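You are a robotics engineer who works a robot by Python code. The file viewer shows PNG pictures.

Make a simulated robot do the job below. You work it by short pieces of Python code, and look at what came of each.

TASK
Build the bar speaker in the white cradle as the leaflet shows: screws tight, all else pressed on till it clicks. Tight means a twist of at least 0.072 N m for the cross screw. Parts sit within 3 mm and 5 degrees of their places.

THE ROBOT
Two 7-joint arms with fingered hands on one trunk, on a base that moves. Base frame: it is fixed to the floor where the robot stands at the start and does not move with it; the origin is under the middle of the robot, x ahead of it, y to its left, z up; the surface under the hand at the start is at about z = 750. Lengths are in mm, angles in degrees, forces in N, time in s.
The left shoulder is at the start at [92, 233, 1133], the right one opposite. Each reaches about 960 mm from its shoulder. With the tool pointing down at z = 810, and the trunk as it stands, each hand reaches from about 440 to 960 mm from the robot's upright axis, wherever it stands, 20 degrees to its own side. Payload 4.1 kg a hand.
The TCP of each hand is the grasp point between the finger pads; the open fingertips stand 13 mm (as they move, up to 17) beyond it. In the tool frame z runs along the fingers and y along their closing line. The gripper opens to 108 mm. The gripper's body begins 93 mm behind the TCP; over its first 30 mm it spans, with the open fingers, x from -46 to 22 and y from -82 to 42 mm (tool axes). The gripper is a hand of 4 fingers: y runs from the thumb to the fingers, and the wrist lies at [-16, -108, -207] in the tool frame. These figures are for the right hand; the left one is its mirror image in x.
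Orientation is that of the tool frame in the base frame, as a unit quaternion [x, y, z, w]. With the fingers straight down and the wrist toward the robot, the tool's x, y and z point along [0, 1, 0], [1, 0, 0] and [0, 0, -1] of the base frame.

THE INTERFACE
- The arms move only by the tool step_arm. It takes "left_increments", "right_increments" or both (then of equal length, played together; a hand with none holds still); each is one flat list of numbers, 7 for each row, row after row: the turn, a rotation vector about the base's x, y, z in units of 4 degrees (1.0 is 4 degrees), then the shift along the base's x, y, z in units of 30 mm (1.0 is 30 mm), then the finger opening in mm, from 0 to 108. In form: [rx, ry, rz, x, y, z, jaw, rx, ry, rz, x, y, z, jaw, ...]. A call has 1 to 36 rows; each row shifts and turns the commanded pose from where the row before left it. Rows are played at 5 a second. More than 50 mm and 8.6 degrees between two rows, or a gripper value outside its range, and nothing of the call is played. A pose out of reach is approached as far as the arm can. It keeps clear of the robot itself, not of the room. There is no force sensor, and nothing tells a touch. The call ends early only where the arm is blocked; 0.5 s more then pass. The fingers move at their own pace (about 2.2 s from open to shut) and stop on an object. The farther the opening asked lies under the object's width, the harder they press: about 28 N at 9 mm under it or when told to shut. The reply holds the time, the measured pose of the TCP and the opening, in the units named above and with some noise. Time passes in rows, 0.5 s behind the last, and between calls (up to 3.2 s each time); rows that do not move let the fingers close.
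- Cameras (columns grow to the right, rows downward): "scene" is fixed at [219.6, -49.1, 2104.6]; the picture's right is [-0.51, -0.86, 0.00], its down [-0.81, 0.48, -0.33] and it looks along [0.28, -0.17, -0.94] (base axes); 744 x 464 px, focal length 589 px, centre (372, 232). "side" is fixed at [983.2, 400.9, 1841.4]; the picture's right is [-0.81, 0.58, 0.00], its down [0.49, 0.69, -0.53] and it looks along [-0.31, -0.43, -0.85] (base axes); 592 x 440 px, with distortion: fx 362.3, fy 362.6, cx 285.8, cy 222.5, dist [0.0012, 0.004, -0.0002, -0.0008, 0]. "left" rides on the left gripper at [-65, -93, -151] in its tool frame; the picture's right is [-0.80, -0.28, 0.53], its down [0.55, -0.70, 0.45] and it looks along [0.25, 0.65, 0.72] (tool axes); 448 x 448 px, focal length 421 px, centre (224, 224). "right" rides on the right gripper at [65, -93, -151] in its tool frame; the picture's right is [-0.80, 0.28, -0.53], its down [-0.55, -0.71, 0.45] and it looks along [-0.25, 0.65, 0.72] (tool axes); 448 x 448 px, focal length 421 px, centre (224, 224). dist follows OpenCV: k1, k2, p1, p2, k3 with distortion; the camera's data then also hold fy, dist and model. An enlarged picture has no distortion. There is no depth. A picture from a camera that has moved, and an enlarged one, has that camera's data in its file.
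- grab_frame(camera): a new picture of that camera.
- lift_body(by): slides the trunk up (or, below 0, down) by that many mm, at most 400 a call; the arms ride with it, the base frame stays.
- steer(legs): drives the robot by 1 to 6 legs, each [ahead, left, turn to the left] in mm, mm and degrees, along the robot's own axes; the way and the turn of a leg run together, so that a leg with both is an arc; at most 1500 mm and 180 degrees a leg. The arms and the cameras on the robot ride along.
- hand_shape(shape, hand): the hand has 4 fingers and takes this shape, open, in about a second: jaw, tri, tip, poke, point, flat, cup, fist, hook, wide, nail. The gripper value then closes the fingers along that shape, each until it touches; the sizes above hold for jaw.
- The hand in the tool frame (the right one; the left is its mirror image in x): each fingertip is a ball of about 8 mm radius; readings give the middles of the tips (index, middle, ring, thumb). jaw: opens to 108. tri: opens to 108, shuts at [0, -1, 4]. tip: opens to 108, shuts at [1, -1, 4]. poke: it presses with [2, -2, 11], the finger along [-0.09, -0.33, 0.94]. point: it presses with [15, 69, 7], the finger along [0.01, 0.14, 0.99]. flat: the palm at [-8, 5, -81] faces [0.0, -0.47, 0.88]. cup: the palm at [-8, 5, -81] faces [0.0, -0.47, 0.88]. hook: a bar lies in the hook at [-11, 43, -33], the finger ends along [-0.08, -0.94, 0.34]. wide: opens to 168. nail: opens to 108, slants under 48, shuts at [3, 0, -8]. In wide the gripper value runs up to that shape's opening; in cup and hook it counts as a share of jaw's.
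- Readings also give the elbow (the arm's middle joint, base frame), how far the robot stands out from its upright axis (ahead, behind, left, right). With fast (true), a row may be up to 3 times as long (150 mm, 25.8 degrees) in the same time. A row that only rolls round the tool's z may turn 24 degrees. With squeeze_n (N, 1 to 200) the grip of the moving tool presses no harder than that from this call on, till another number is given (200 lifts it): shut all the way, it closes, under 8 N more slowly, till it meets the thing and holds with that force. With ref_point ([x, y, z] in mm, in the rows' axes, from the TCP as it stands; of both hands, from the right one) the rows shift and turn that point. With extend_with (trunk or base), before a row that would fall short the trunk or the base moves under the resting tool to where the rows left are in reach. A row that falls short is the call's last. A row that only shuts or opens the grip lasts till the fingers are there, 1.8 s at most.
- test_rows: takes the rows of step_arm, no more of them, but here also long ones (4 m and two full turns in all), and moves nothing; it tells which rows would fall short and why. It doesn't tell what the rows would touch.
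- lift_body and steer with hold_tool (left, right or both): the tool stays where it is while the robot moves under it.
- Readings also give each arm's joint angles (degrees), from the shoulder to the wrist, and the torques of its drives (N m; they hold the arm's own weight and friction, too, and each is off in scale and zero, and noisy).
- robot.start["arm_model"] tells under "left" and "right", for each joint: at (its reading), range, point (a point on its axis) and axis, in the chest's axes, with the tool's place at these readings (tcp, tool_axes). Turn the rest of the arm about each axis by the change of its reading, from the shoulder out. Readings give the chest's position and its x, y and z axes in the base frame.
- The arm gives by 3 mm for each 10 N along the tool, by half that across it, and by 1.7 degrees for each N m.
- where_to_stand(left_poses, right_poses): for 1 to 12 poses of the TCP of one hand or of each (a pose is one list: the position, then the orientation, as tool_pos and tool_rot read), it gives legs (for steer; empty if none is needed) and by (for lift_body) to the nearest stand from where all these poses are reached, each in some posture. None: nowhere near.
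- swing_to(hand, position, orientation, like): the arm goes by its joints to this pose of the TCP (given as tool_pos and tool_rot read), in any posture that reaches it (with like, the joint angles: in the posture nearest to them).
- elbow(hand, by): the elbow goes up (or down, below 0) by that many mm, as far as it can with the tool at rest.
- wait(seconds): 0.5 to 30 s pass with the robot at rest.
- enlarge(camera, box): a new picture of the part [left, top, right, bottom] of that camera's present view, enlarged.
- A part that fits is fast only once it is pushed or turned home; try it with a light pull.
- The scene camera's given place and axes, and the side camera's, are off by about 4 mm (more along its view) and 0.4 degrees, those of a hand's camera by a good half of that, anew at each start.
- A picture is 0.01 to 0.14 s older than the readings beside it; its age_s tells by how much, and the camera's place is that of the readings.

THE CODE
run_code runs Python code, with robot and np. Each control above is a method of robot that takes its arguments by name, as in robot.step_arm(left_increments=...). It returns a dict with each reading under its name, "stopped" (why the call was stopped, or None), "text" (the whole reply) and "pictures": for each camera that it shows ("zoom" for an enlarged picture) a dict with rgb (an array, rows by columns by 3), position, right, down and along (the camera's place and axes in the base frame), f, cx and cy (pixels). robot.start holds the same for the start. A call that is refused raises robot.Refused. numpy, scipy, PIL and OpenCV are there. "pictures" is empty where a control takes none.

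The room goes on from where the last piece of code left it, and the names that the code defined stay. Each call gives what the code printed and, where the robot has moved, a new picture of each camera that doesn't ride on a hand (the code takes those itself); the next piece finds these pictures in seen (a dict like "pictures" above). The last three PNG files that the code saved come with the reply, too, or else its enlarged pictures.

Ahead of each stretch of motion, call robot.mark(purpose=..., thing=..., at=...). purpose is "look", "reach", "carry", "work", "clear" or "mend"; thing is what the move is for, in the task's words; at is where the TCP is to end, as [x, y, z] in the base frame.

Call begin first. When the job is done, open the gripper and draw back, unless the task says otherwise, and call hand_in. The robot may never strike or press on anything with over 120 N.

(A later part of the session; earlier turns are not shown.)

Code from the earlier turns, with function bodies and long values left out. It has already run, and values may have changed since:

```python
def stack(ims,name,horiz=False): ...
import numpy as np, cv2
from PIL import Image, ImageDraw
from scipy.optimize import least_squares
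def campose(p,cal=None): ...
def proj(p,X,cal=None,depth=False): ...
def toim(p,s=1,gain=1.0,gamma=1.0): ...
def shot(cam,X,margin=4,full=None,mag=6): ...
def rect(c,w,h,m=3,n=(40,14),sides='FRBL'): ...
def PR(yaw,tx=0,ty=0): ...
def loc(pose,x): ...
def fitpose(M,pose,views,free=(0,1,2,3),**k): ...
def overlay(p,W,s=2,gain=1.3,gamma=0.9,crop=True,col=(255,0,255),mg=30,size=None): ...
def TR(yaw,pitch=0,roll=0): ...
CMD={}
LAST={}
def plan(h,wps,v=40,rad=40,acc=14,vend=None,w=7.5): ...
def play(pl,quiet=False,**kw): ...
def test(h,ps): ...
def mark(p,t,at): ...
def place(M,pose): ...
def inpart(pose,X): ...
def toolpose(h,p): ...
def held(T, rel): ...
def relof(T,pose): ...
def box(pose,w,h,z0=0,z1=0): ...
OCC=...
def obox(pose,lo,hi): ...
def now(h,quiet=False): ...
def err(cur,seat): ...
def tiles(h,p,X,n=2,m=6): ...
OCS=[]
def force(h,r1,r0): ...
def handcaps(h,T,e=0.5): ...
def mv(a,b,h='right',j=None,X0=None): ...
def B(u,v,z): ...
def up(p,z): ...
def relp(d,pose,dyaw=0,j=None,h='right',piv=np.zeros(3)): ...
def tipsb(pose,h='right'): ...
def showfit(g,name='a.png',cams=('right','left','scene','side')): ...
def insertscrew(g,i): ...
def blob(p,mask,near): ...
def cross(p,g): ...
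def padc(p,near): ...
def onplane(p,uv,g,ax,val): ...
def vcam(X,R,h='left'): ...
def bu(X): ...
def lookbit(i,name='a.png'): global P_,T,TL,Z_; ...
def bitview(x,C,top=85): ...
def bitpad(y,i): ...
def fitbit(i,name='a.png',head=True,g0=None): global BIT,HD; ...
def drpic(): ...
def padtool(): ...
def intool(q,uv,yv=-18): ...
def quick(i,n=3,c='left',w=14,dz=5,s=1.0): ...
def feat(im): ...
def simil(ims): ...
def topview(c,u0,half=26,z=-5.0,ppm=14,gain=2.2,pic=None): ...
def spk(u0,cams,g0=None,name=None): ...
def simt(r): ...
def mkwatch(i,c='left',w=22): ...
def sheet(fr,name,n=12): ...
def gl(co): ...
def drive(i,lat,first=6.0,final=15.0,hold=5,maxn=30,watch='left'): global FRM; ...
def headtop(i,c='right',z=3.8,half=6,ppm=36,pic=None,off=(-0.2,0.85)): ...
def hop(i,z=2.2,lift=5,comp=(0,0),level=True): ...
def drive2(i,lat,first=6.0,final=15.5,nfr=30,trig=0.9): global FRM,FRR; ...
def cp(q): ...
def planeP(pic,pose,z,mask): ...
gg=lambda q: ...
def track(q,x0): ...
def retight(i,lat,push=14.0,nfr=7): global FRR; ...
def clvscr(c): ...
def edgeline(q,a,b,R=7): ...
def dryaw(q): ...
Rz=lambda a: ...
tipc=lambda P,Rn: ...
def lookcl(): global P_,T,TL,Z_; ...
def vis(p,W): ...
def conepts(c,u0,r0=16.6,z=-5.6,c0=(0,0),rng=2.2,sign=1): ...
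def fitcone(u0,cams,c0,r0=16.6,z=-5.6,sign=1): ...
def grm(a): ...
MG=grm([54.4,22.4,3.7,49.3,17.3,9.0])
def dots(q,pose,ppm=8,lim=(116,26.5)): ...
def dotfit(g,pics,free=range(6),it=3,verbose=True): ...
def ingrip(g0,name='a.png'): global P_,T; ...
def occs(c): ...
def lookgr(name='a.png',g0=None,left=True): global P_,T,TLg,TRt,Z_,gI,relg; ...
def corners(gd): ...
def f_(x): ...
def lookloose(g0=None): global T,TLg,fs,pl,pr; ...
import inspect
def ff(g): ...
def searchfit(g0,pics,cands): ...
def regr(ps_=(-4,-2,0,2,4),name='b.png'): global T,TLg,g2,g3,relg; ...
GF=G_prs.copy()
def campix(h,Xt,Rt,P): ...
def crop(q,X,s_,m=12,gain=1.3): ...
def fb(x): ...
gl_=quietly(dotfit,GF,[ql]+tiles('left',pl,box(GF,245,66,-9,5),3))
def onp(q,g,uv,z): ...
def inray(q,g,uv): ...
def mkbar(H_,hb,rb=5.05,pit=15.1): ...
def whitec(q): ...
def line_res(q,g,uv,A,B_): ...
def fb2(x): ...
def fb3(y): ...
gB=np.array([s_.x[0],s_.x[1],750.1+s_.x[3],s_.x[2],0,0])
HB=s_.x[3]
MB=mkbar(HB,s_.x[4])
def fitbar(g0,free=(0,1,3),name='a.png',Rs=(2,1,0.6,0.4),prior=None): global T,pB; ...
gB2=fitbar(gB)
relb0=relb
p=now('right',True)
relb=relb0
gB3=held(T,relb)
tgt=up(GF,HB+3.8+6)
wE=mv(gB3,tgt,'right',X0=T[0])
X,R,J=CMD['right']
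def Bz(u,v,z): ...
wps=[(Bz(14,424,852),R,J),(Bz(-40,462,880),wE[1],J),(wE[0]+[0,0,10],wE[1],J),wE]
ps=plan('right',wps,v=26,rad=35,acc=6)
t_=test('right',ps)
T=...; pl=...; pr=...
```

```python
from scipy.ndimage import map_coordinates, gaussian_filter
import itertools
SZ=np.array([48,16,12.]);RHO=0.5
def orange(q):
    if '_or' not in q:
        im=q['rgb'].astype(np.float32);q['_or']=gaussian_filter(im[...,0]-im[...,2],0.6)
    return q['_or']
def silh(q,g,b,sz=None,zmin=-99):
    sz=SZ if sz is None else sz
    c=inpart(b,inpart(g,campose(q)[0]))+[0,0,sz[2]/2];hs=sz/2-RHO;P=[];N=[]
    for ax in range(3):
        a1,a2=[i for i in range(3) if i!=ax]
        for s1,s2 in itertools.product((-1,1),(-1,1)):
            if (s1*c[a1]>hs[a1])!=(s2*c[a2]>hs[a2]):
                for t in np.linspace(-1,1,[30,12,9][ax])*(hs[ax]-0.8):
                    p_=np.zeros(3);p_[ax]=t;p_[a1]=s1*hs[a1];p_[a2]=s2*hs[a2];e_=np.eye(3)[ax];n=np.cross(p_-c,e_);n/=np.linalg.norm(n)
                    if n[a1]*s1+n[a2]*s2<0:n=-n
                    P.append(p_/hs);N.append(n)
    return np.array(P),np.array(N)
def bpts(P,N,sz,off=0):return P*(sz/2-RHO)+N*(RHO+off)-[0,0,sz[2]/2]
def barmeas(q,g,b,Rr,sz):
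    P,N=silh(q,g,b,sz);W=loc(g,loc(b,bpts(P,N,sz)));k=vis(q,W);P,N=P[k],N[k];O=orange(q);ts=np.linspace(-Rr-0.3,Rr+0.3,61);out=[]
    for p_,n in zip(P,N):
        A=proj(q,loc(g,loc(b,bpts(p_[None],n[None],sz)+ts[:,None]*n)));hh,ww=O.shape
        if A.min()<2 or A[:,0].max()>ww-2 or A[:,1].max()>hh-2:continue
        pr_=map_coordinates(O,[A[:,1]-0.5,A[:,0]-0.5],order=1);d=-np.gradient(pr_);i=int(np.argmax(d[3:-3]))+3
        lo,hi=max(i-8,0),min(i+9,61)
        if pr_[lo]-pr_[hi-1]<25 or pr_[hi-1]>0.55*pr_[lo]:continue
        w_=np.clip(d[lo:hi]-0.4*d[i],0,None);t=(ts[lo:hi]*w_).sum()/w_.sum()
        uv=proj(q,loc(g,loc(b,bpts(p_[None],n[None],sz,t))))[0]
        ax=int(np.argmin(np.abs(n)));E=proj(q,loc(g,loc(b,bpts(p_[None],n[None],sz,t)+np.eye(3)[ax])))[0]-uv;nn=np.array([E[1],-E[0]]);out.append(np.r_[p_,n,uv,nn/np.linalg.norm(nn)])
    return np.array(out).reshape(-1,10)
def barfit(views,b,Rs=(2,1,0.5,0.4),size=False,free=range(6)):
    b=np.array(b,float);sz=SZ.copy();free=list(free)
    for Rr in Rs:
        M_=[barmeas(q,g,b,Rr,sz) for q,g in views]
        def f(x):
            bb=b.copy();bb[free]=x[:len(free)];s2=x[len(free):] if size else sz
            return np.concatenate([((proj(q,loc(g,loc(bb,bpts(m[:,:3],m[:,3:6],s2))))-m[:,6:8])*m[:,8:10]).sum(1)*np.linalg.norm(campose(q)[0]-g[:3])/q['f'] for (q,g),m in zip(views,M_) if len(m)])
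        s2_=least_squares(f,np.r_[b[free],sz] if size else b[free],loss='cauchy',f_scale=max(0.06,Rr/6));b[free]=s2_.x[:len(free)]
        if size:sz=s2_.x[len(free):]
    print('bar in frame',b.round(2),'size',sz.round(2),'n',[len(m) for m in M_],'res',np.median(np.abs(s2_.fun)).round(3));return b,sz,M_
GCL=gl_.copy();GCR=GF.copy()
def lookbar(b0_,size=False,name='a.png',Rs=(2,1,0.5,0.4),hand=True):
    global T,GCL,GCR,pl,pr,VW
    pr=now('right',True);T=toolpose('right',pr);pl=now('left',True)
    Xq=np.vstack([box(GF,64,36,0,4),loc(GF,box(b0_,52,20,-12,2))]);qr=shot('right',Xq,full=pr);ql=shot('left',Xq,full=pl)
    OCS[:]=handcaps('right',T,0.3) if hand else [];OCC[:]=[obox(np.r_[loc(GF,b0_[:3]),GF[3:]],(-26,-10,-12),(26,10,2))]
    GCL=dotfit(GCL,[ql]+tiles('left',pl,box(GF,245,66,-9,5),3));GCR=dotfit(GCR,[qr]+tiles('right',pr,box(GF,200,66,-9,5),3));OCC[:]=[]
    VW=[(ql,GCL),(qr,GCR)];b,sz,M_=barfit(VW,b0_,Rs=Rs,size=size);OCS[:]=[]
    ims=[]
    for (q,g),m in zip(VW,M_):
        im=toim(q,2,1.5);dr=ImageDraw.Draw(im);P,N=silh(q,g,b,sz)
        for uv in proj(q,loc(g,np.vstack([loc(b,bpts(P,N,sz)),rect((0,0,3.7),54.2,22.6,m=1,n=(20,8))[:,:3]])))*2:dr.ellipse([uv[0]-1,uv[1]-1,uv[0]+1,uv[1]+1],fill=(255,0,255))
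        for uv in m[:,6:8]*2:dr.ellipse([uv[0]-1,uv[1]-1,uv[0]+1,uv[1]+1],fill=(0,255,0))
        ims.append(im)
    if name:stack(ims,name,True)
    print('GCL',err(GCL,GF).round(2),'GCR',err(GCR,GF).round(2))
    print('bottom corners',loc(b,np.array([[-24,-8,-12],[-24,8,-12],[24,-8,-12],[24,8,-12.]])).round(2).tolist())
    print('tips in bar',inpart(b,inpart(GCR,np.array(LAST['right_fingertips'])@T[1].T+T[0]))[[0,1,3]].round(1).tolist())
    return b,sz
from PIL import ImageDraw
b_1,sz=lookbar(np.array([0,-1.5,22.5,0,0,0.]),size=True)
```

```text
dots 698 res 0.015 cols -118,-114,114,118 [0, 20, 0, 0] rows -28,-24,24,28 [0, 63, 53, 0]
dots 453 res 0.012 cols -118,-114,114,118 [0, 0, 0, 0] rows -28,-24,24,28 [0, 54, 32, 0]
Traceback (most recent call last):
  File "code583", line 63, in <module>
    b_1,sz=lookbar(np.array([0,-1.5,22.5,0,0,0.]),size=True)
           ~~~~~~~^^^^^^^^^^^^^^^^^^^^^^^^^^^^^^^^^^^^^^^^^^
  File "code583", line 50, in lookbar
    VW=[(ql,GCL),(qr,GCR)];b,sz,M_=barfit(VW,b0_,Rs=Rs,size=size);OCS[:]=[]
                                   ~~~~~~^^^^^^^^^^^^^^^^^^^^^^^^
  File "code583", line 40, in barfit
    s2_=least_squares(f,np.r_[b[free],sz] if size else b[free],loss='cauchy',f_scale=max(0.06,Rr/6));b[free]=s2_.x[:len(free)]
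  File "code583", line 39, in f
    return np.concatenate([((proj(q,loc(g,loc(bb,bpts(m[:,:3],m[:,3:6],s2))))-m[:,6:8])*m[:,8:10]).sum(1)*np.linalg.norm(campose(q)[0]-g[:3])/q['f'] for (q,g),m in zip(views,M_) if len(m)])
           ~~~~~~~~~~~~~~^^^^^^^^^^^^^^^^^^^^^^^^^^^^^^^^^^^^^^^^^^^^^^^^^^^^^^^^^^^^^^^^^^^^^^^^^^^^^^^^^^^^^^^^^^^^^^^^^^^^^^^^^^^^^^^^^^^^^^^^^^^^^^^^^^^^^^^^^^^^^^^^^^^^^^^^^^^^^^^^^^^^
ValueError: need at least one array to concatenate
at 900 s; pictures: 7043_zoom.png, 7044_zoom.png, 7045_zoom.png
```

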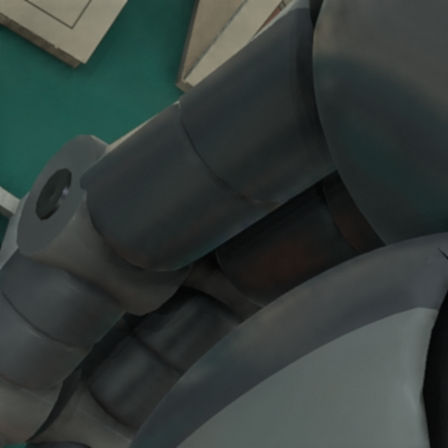

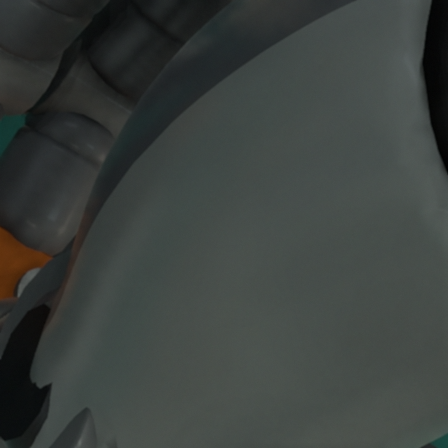

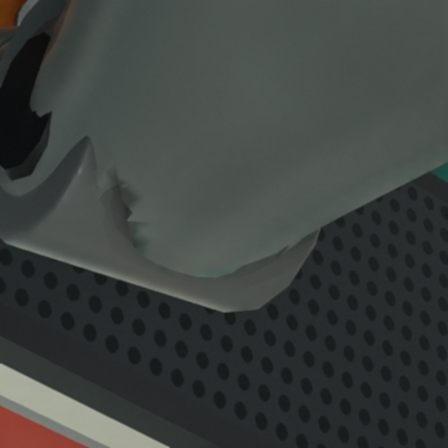

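```python
def RR(b):return PR(0).T@PR(*b[3:6])
def locr(b,P):return np.asarray(P,float)@RR(b).T+b[:3]
def inr(b,X):return (np.asarray(X)-b[:3])@RR(b)
for fn in('silh','barmeas','barfit','lookbar'):
    s0=inspect.getsource(globals()[fn])
    s0=s0.replace('loc(b,','locr(b,').replace('loc(bb,','locr(bb,').replace('inpart(b,','inr(b,').replace('loc(GF,box(b0_,52,20,-12,2))','loc(GF,locr(b0_,np.array(list(itertools.product((-26,26),(-10,10),(-12,2))))))')
    exec(s0)
b_1,sz=lookbar(np.array([0,-1.5,22.5,0,0,0.]),size=True)
```

```text
dots 713 res 0.015 cols -118,-114,114,118 [0, 20, 0, 0] rows -28,-24,24,28 [0, 64, 56, 0]
dots 462 res 0.013 cols -118,-114,114,118 [0, 0, 0, 0] rows -28,-24,24,28 [0, 55, 33, 0]
bar in frame [-0.22 -0.6  22.9  -0.16 -0.84 -0.13] size [48.24 16.02 11.81] n [65, 37] res 0.024
GCL [-0.04 -1.27  0.2  -0.09 -0.06 -0.12] GCR [-0.23  0.61  0.76 -0.    0.04  0.1 ]
bottom corners [[-24.21, -8.71, 10.96], [-24.17, 7.29, 10.73], [23.79, -8.84, 11.08], [23.83, 7.16, 10.84]]
tips in bar [[-8.5, 12.9, -2.3], [10.6, 13.6, -1.7], [0.1, -14.9, -1.5]]
at 900 s; pictures: a.png
```

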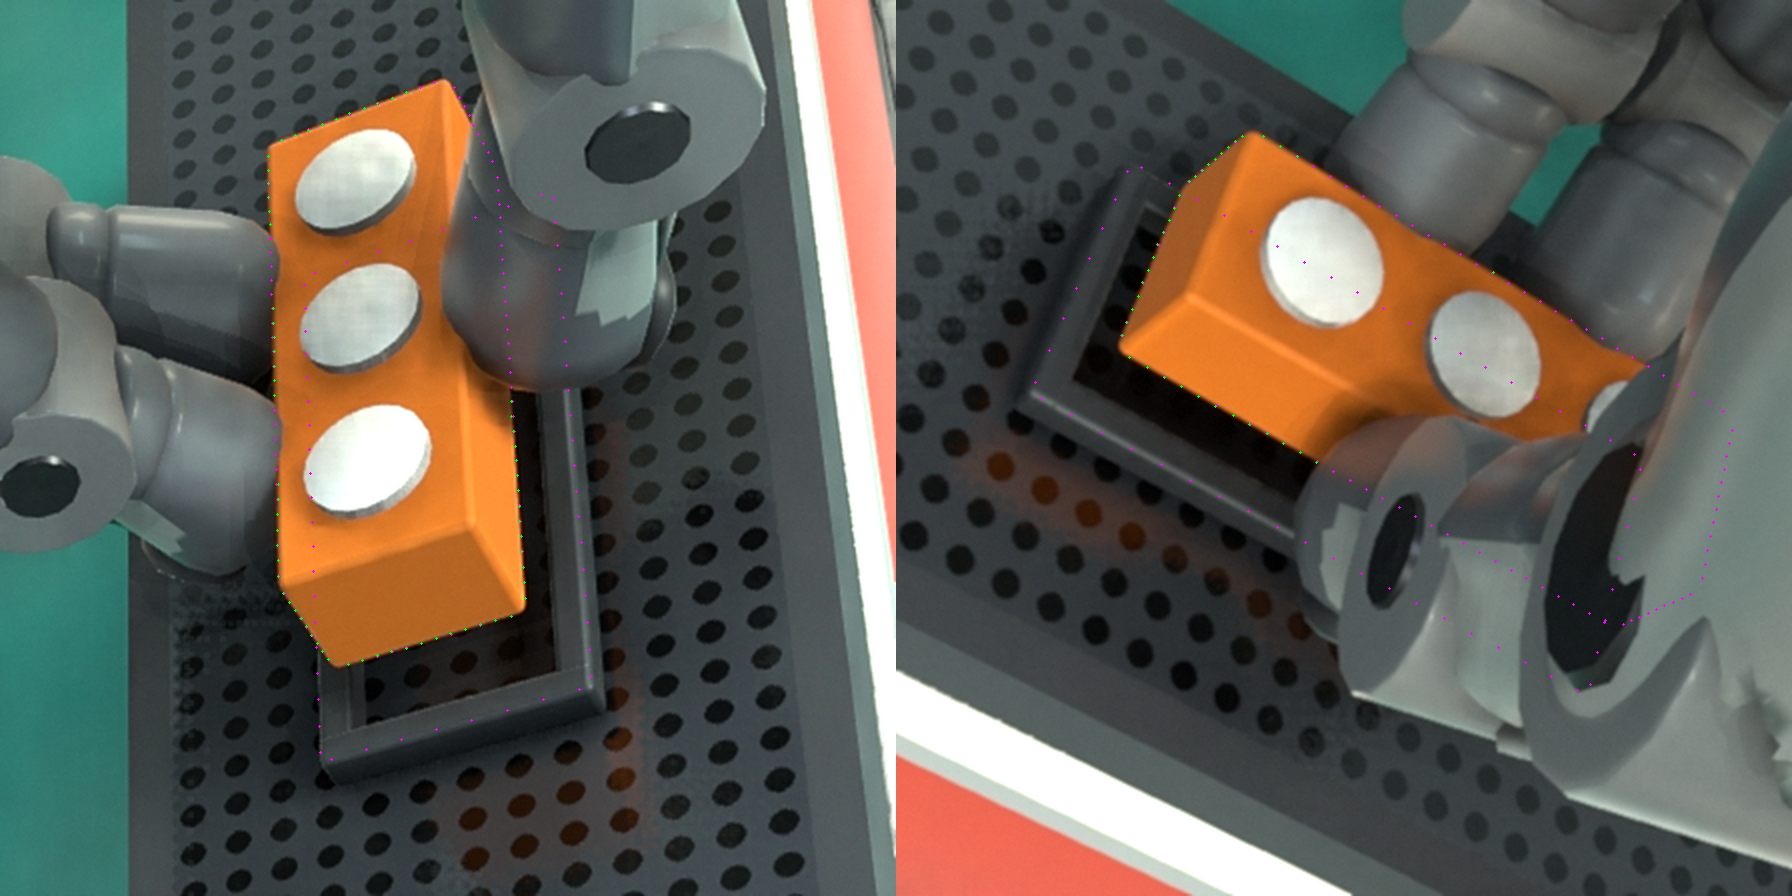

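```python
SZ=np.array([48.1,16,11.9])
def toW(b,g):return np.r_[loc(g,b[:3]),g[3]+b[3],g[4]+b[4],g[5]+b[5]]
def barto(b,bt):return mv(toW(b,GCR),toW(np.array(bt,float),GCR),'right',X0=T[0])
w=barto(b_1,[0,0,11.9+4.9,0,0,0]);X,R,J=CMD['right'];print(w[0]-X)
ps=[(X+(w[0]-X)*[1,1,0.3],w[1],J),(X+(w[0]-X)*[1,1,0.7],w[1],J),w];print(test('right',ps))
mark('carry','button bar',w[0]);r=play({'right':ps})
b_2,_=lookbar(np.array([0,0,16.8,0,0,0.]))
```

```text
[ 0.46 -0.42 -6.12]
every row is in reach
right fingertips at the last pose, as now bent (base frame): [[542.0, -72.0, 853.0], [536.0, -89.0, 854.0], [509.0, -97.0, 928.0], [513.0, -69.0, 854.0]]
right t 901.3 pos [526.1 -74.8 856.6] ypr [-23.42  -1.97   0.08] err [-1.25  0.16 -0.05] w 17.0
   tips [[9.3, 13.8, 3.8], [-9.8, 15.1, 3.3], [-27.4, -4.4, -71.2], [-0.1, -13.7, 2.1]] q [98.4, 3.6, -96.1, 91.7, 60.1, -87.6, 128.3] chest 1131.3
dots 693 res 0.015 cols -118,-114,114,118 [0, 20, 0, 0] rows -28,-24,24,28 [0, 56, 51, 0]
dots 451 res 0.01 cols -118,-114,114,118 [0, 0, 0, 0] rows -28,-24,24,28 [0, 52, 34, 0]
bar in frame [-0.59  0.72 16.94  0.28 -0.16  0.03] size [48.1 16.  11.9] n [65, 37] res 0.021
GCL [ 0.   -1.34  0.19 -0.08 -0.04 -0.11] GCR [ 0.35 -0.22 -0.31 -0.11 -0.01 -0.02]
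bottom corners [[-24.56, -7.43, 4.97], [-24.63, 8.57, 4.93], [23.44, -7.2, 4.95], [23.37, 8.8, 4.91]]
tips in bar [[-8.4, 12.9, -2.3], [10.7, 13.6, -1.8], [0.2, -14.9, -1.6]]
at 901 s; pictures: scene, side, a.png
```

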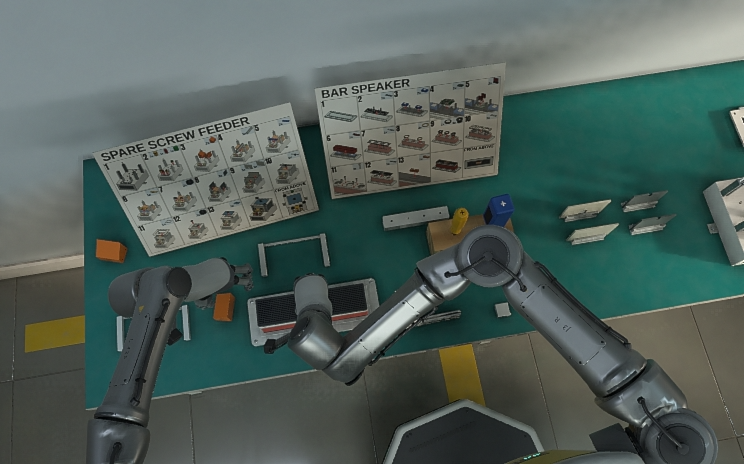

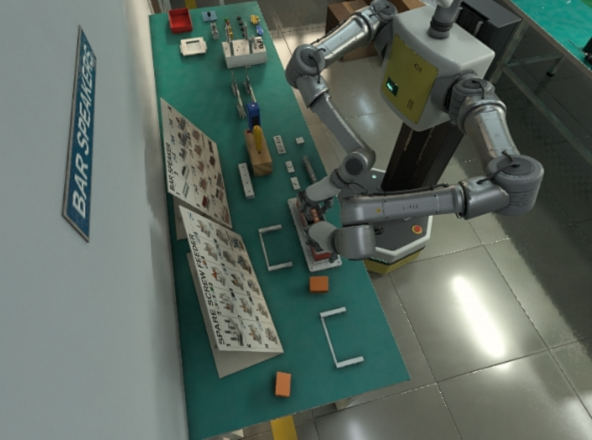

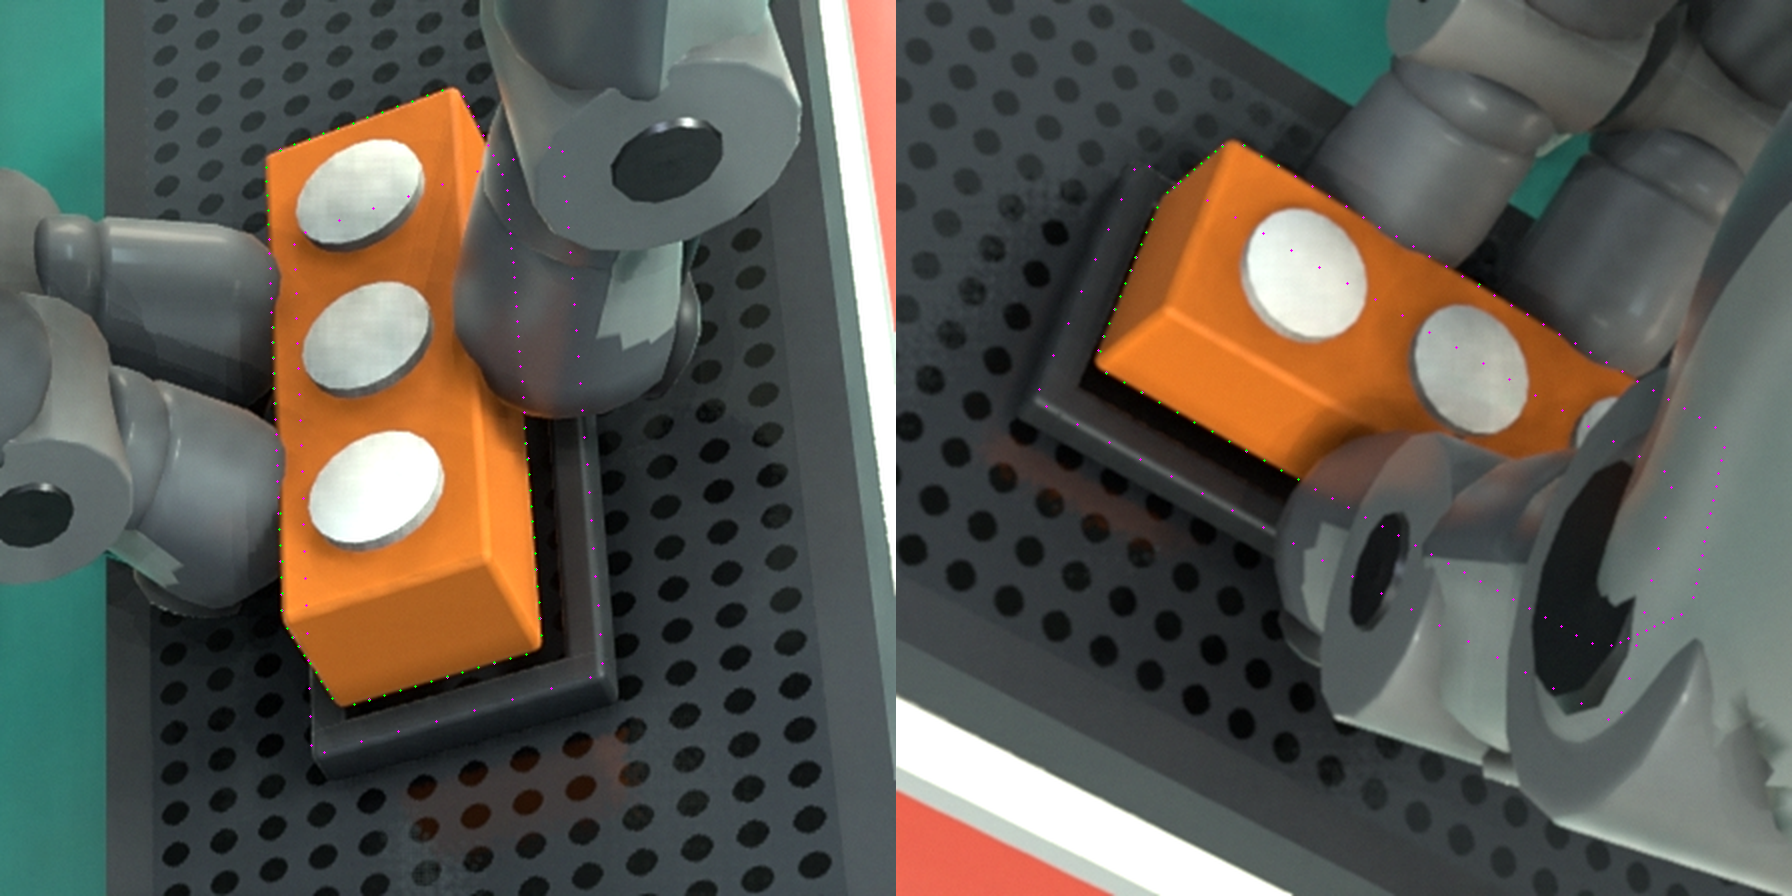

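```python
w=barto(b_2,[-0.05,0.05,11.9+3.0,0,0,0]);X,R,J=CMD['right'];print(w[0]-X)
ps=[(X+(w[0]-X)*[1,1,0.2],w[1],J),(X+(w[0]-X)*[1,1,0.55],w[1],J),w];print(test('right',ps))
mark('carry','button bar',w[0]);r0=LAST.copy();r=play({'right':ps});print('F',force('right',r,r0))
b_3,_=lookbar(np.array([0,0,15,0,0,0.]))
```

```text
[-0.82 -0.24 -2.04]
every row is in reach
right fingertips at the last pose, as now bent (base frame): [[542.0, -72.0, 852.0], [535.0, -89.0, 853.0], [508.0, -97.0, 926.0], [512.0, -69.0, 852.0]]
right t 902.1 pos [524.3 -74.4 855.5] ypr [-23.92  -1.91  -0.01] err [-2.23  0.8   0.89] w 17.0
   tips [[9.3, 13.8, 3.8], [-9.8, 15.1, 3.3], [-27.4, -4.4, -71.2], [-0.1, -13.7, 2.1]] q [98.3, 3.3, -96.1, 91.4, 60.2, -88.0, 128.7] chest 1131.5
F [-0.02 -0.43  0.53]
dots 689 res 0.013 cols -118,-114,114,118 [0, 20, 0, 0] rows -28,-24,24,28 [0, 50, 51, 0]
dots 446 res 0.013 cols -118,-114,114,118 [0, 0, 0, 0] rows -28,-24,24,28 [0, 49, 37, 0]
bar in frame [-0.31 -0.71 15.06 -0.2   0.24 -0.18] size [48.1 16.  11.9] n [64, 36] res 0.022
GCL [-0.07 -1.27  0.11 -0.09 -0.04 -0.12] GCR [-0.5   0.17  0.66 -0.1   0.02  0.07]
bottom corners [[-24.3, -8.57, 2.94], [-24.24, 7.43, 3.01], [23.7, -8.74, 3.1], [23.76, 7.26, 3.17]]
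tips in bar [[-8.5, 12.8, -2.5], [10.7, 13.6, -2.0], [0.1, -15.0, -1.6]]
at 902 s; pictures: scene, side, a.png
```

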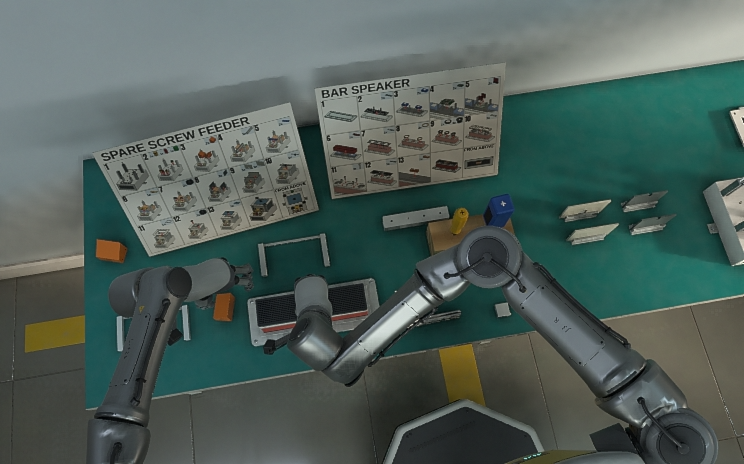

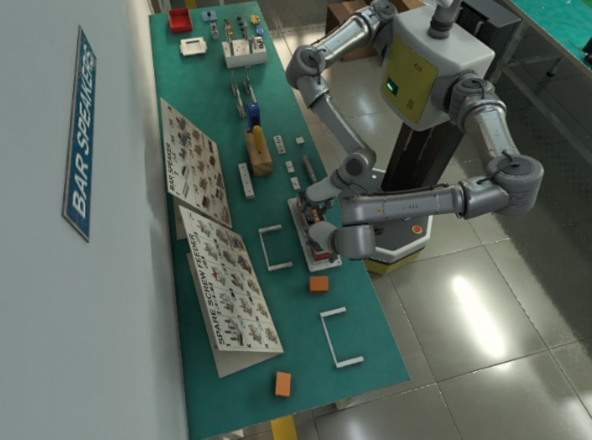

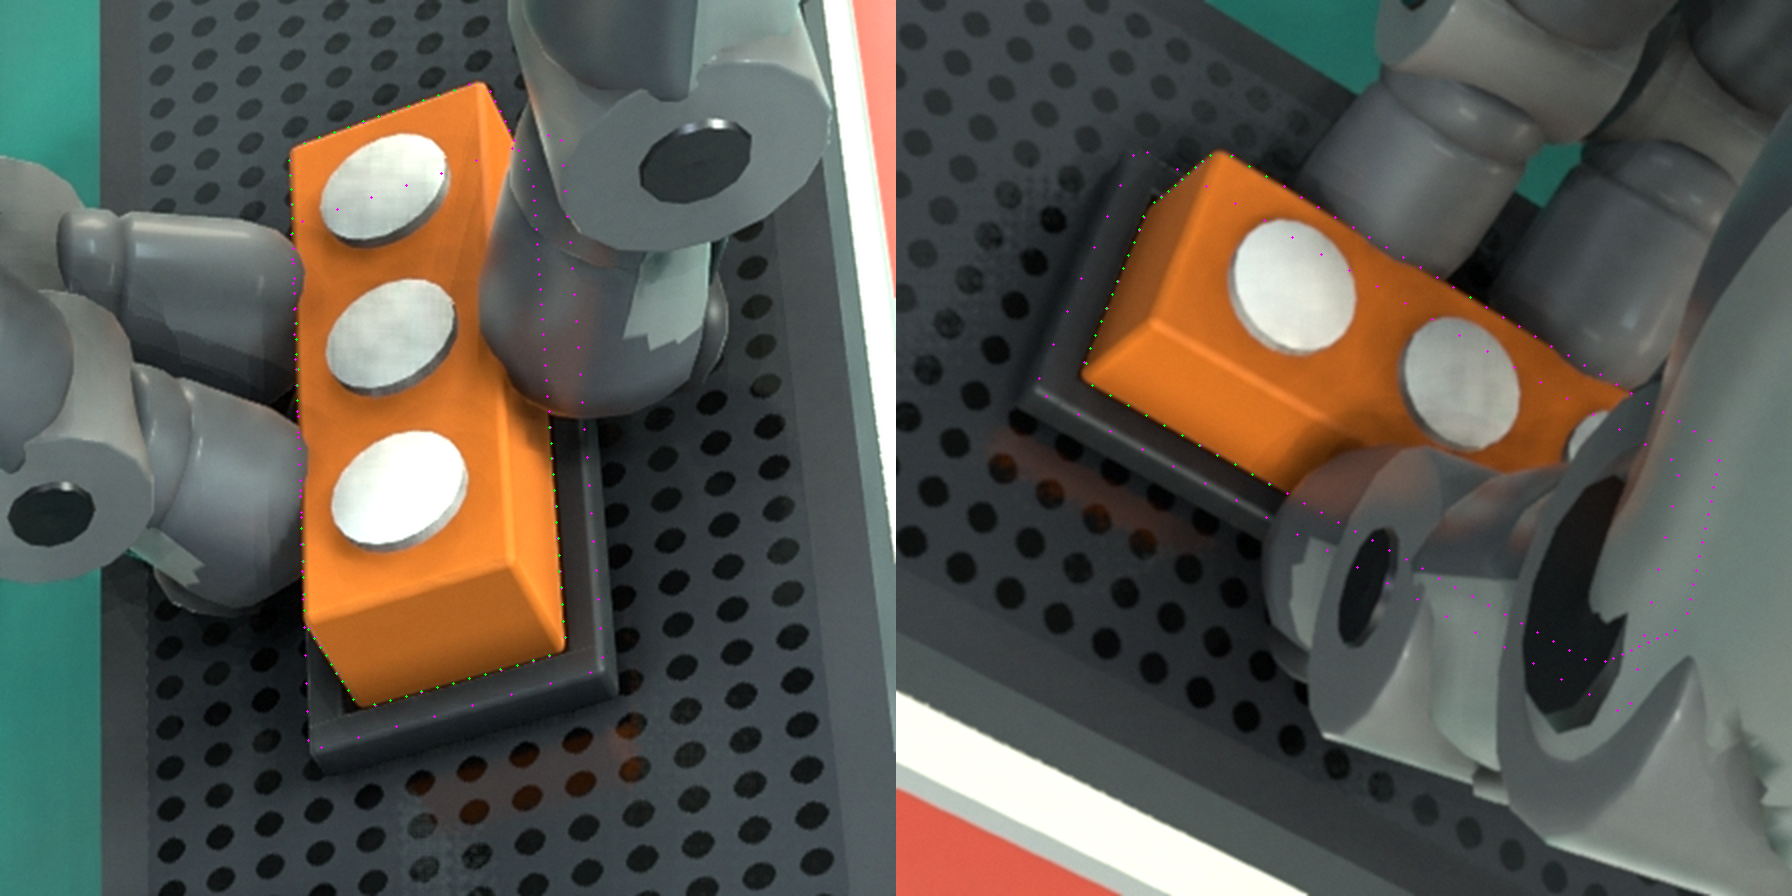

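```python
X,R,J=CMD['right'];w=relp([0.2,0.5,-2.4],GF,0.1,None,'right')
ps=[(X+(w[0]-X)*[1,1,0.2],w[1],J),(X+(w[0]-X)*[1,1,0.6],w[1],J),w];print(test('right',ps))
mark('carry','button bar',w[0]);r=play({'right':ps});print('F',force('right',r,r0))
b_4,_=lookbar(np.array([-0.1,-0.2,13.2,0,0,0.]))
```

```text
every row is in reach
right fingertips at the last pose, as now bent (base frame): [[542.0, -73.0, 849.0], [536.0, -90.0, 850.0], [508.0, -97.0, 923.0], [513.0, -70.0, 850.0]]
right t 903.2 pos [526.9 -75.3 852.8] ypr [-23.92  -1.91  -0.01] err [-0.02  0.28  0.59] w 17.1
   tips [[9.3, 13.8, 3.8], [-9.8, 15.1, 3.3], [-27.4, -4.4, -71.2], [-0.1, -13.7, 2.1]] q [98.0, 3.3, -96.2, 91.3, 60.0, -87.8, 128.6] chest 1131.5
F [ 1.07 -1.28  1.42]
dots 682 res 0.013 cols -118,-114,114,118 [0, 20, 0, 0] rows -28,-24,24,28 [0, 50, 47, 0]
dots 452 res 0.012 cols -118,-114,114,118 [0, 0, 5, 0] rows -28,-24,24,28 [48, 45, 0, 0]
bar in frame [ 0.13 -0.3  13.93  0.48  1.11  2.05] size [48.1 16.  11.9] n [65, 3] res 0.027
GCL [-0.09 -1.31  0.19 -0.09 -0.05 -0.12] GCR [-0.52  2.98 -0.82 -0.12 -0.12  0.04]
bottom corners [[-24.22, -8.28, 2.65], [-24.35, 7.72, 2.96], [23.75, -7.86, 0.93], [23.62, 8.13, 1.24]]
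tips in bar [[-8.2, 9.4, -3.8], [10.9, 9.9, -2.5], [0.0, -18.5, -2.2]]
at 903 s; pictures: scene, side, a.png
```

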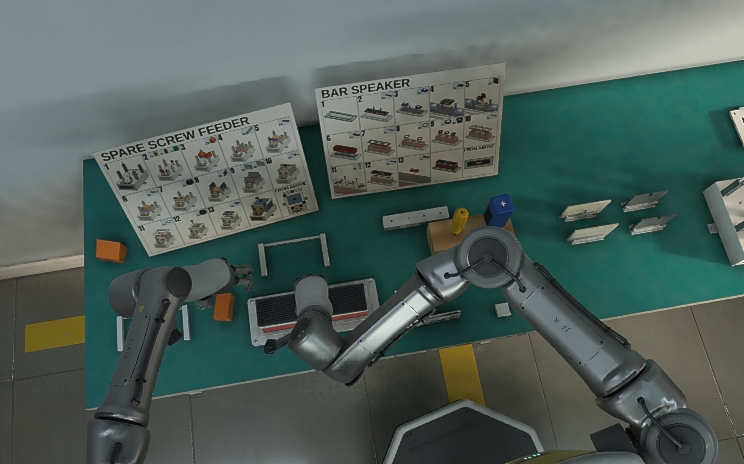

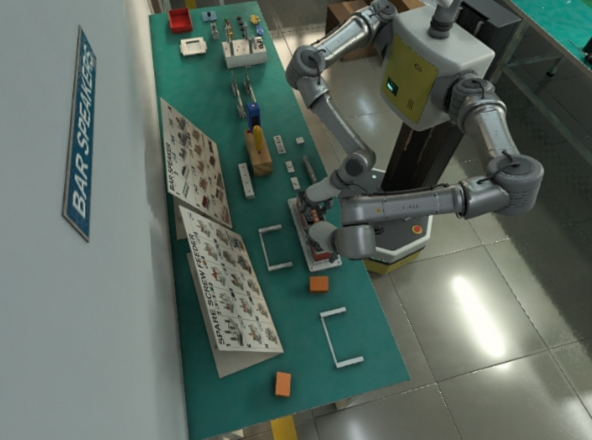

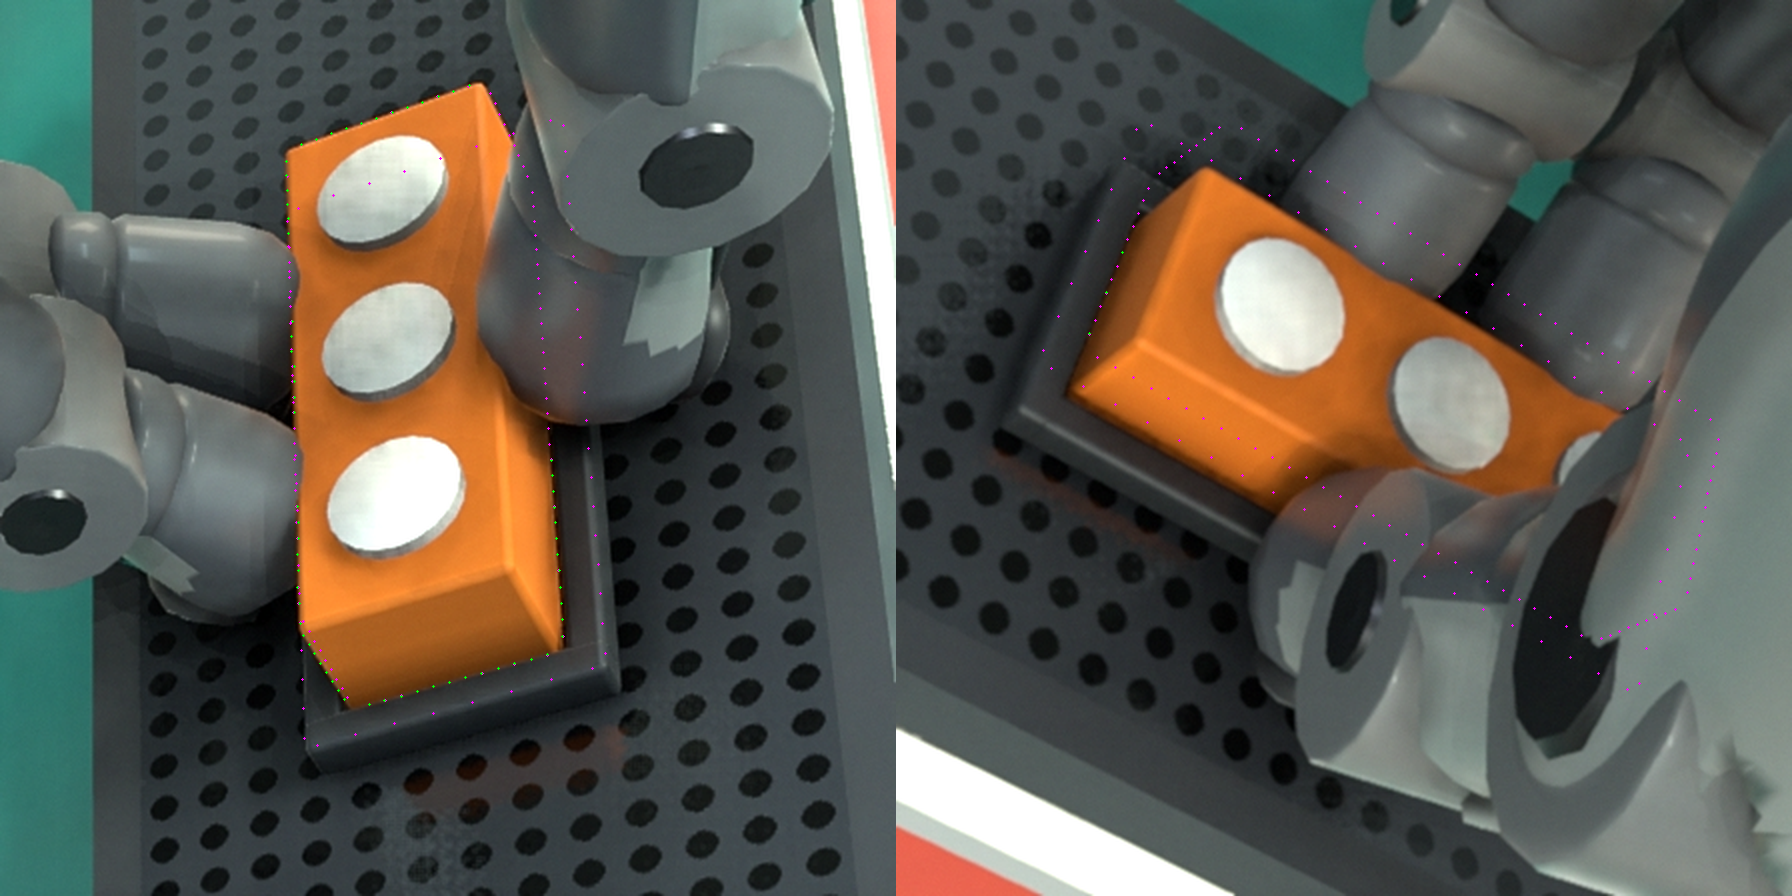

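```python
def barmeas(q,g,b,Rr,sz):
    P,N=silh(q,g,b,sz);Lc=locr(b,bpts(P,N,sz));W=loc(g,Lc);k=vis(q,W)&(Lc[:,2]>4.8);P,N=P[k],N[k];O=orange(q);ts=np.linspace(-Rr-0.3,Rr+0.3,61);out=[]
    for p_,n in zip(P,N):
        A=proj(q,loc(g,locr(b,bpts(p_[None],n[None],sz)+ts[:,None]*n)));hh,ww=O.shape
        if A.min()<2 or A[:,0].max()>ww-2 or A[:,1].max()>hh-2:continue
        pr_=map_coordinates(O,[A[:,1]-0.5,A[:,0]-0.5],order=1);d=-np.gradient(pr_);i=int(np.argmax(d[3:-3]))+3
        lo,hi=max(i-8,0),min(i+9,61)
        if pr_[lo]-pr_[hi-1]<25 or pr_[hi-1]>0.55*pr_[lo]:continue
        w_=np.clip(d[lo:hi]-0.4*d[i],0,None);t=(ts[lo:hi]*w_).sum()/w_.sum()
        uv=proj(q,loc(g,locr(b,bpts(p_[None],n[None],sz,t))))[0]
        ax=int(np.argmin(np.abs(n)));E=proj(q,loc(g,locr(b,bpts(p_[None],n[None],sz,t)+np.eye(3)[ax])))[0]-uv;nn=np.array([E[1],-E[0]]);out.append(np.r_[p_,n,uv,nn/np.linalg.norm(nn)])
    return np.array(out).reshape(-1,10)
def buttons(views,b,ks=(-1,0,1)):
    """centres of the white discs (stereo), in the grille's frame"""
    res={}
    for k in ks:
        rays=[]
        for q,g in views:
            O=orange(q);c0=locr(b,[[k*15.1,0,0.6]])[0];an=np.radians(np.arange(0,360,8));ts=np.linspace(3.6,6.8,65);pts=[]
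            for a in an:
                Wp=loc(g,c0+np.c_[ts*np.cos(a),ts*np.sin(a),0*ts]);A=proj(q,Wp)
                if A.min()<2 or A.max()>O.shape[0]-2 or not vis(q,Wp[[0,-1]]).all():continue
                pr_=map_coordinates(O,[A[:,1]-0.5,A[:,0]-0.5],order=1);d=np.gradient(pr_);i=int(np.argmax(d[3:-3]))+3;lo,hi=max(i-8,0),min(i+9,65)
                if pr_[hi-1]-pr_[lo]<40:continue
                w_=np.clip(d[lo:hi]-0.4*d[i],0,None);t=(ts[lo:hi]*w_).sum()/w_.sum();pts.append((t*np.cos(a),t*np.sin(a)))
            if len(pts)<25:continue
            pts=np.array(pts);cc=inpart(g,campose(q)[0]);dirn=(cc-c0)[:2]/(cc-c0)[2];u_=dirn/np.linalg.norm(dirn)
            def f(x):
                d=pts-x[:2];t=np.clip(d@u_,-x[3],x[3]);return np.linalg.norm(d-t[:,None]*u_,axis=1)-x[2]
            x=least_squares(f,[0,0,5,0.4],loss='cauchy',f_scale=0.08).x;pc=c0+[x[0],x[1],0];rays.append((cc,(pc-cc)/np.linalg.norm(pc-cc)))
        if len(rays)==2:
            A=sum(np.eye(3)-np.outer(d,d) for c,d in rays);Bv=sum((np.eye(3)-np.outer(d,d))@c for c,d in rays);res[k]=np.linalg.solve(A,Bv).round(2).tolist()
    print('buttons',res);return res
GCR=GF.copy();GCR[:3]=loc(GF,[-0.4,-0.7,-0.5])
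b_4,_=lookbar(np.array([-0.1,0,13.0,0,0,0.]),Rs=(1.5,0.8,0.5,0.4));bt4=buttons(VW,b_4)
```

```text
dots 687 res 0.013 cols -118,-114,114,118 [0, 20, 0, 0] rows -28,-24,24,28 [0, 50, 47, 0]
dots 447 res 0.014 cols -118,-114,114,118 [0, 0, 5, 0] rows -28,-24,24,28 [0, 51, 37, 0]
bar in frame [ 0.12  0.04 13.14 -0.21  0.22  0.16] size [48.1 16.  11.9] n [35, 11] res 0.022
GCL [-0.08 -1.31  0.18 -0.09 -0.05 -0.12] GCR [-0.53 -1.03 -0.81 -0.12 -0.1   0.04]
bottom corners [[-23.95, -7.83, 1.18], [-23.89, 8.17, 1.24], [24.05, -8.0, 1.04], [24.11, 8.0, 1.1]]
tips in bar [[-8.4, 13.0, -2.6], [10.7, 13.8, -2.0], [0.2, -14.8, -1.7]]
buttons {-1: [-14.93, 0.22, 13.9], 0: [0.12, 0.18, 13.86]}
at 903 s; pictures: a.png
```

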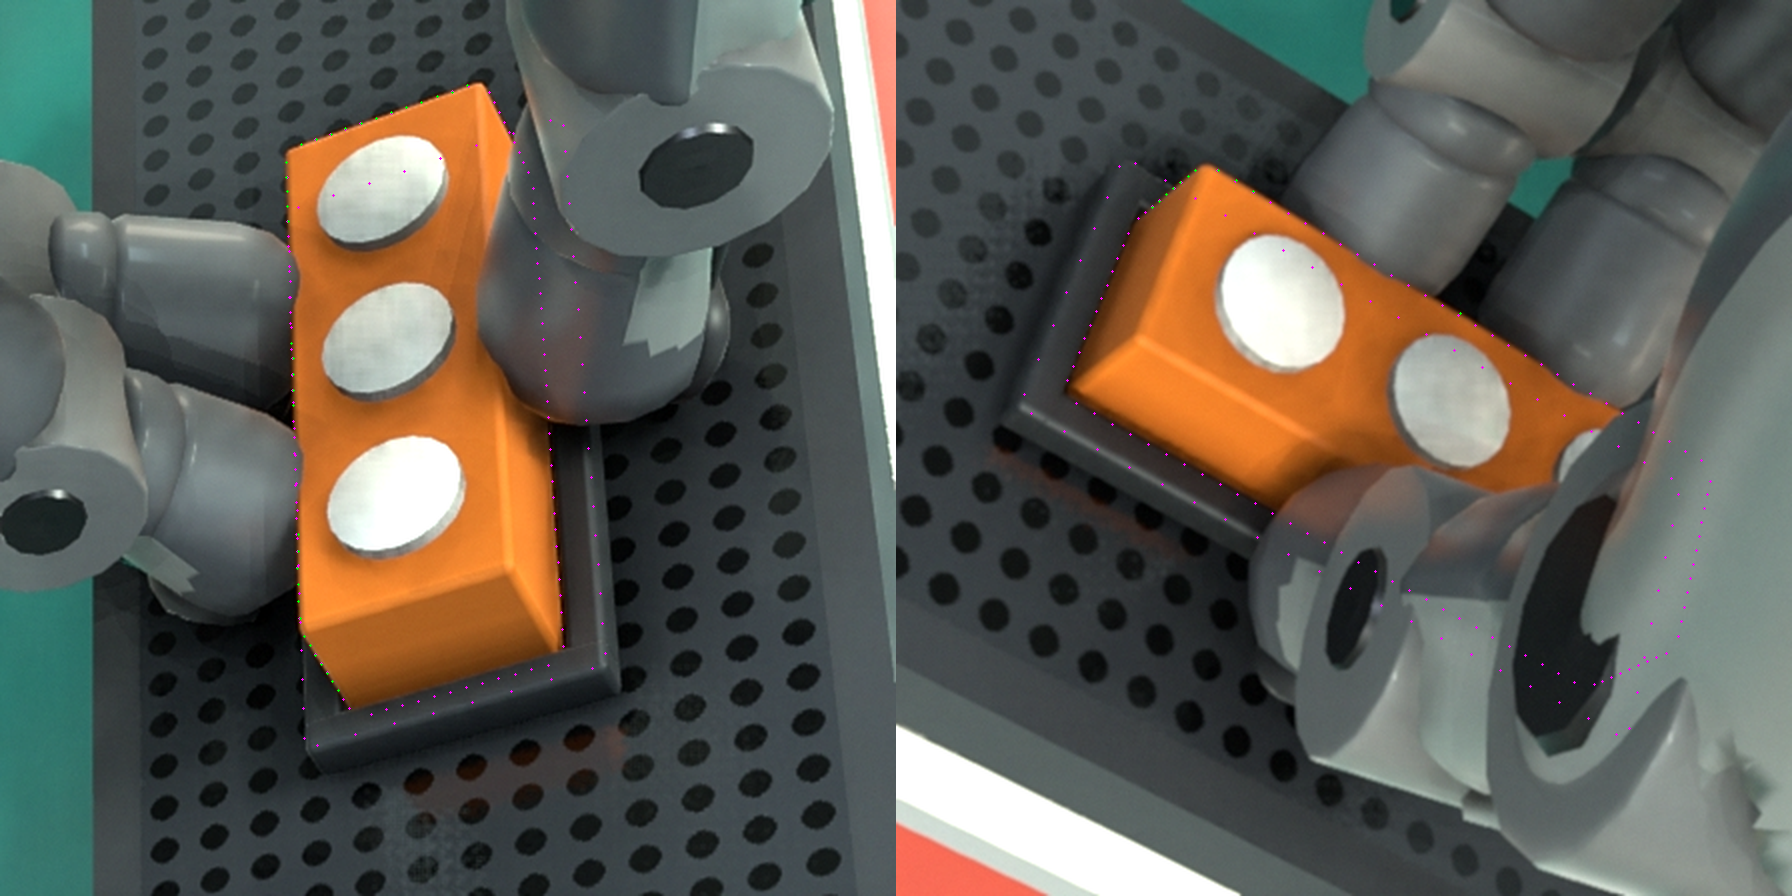

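```python
X,R,J=CMD['right'];Rl=TR(GF[3]+0.0,-1.0,0)
XT=X+[0,0,13.5]
mark('clear','button bar',X+[0,0,6])
r=play({'right':[(X,R,16),(X,R,24),(X+[0,0,2],R,24),(X+[0,0,7],R,24)]},squeeze_n=200)
b_5,_=lookbar(b_4,Rs=(1.5,0.8,0.5,0.4));bt5=buttons(VW,b_5)
```

```text
right t 905.1 pos [525.6 -75.7 858.8] ypr [-24.08  -2.    -0.07] err [-1.32 -0.12 -0.41] w 24.5
   tips [[8.9, 18.6, 3.6], [-9.4, 20.4, 3.6], [-27.0, -8.6, -59.8], [-0.8, -20.4, 4.0]] q [98.5, 3.7, -95.6, 91.7, 60.4, -88.3, 128.4] chest 1131.5
dots 763 res 0.016 cols -118,-114,114,118 [0, 20, 0, 0] rows -28,-24,24,28 [0, 46, 57, 0]
dots 420 res 0.012 cols -118,-114,114,118 [0, 0, 0, 0] rows -28,-24,24,28 [0, 41, 40, 0]
bar in frame [-0.02  0.12 13.27  0.17  0.44  0.2 ] size [48.1 16.  11.9] n [56, 32] res 0.025
GCL [-0.15 -1.27  0.18 -0.08 -0.05 -0.1 ] GCR [ 0.52 -0.46  0.38 -0.08  0.1   0.06]
bottom corners [[-24.03, -7.86, 1.29], [-24.08, 8.14, 1.41], [23.97, -7.71, 1.12], [23.92, 8.29, 1.24]]
tips in bar [[-7.5, 18.0, 4.7], [10.9, 19.1, 4.8], [0.8, -21.3, 3.3]]
buttons {-1: [-15.07, 0.18, 13.98], 0: [-0.05, 0.22, 13.98]}
at 905 s; pictures: scene, side, a.png
```

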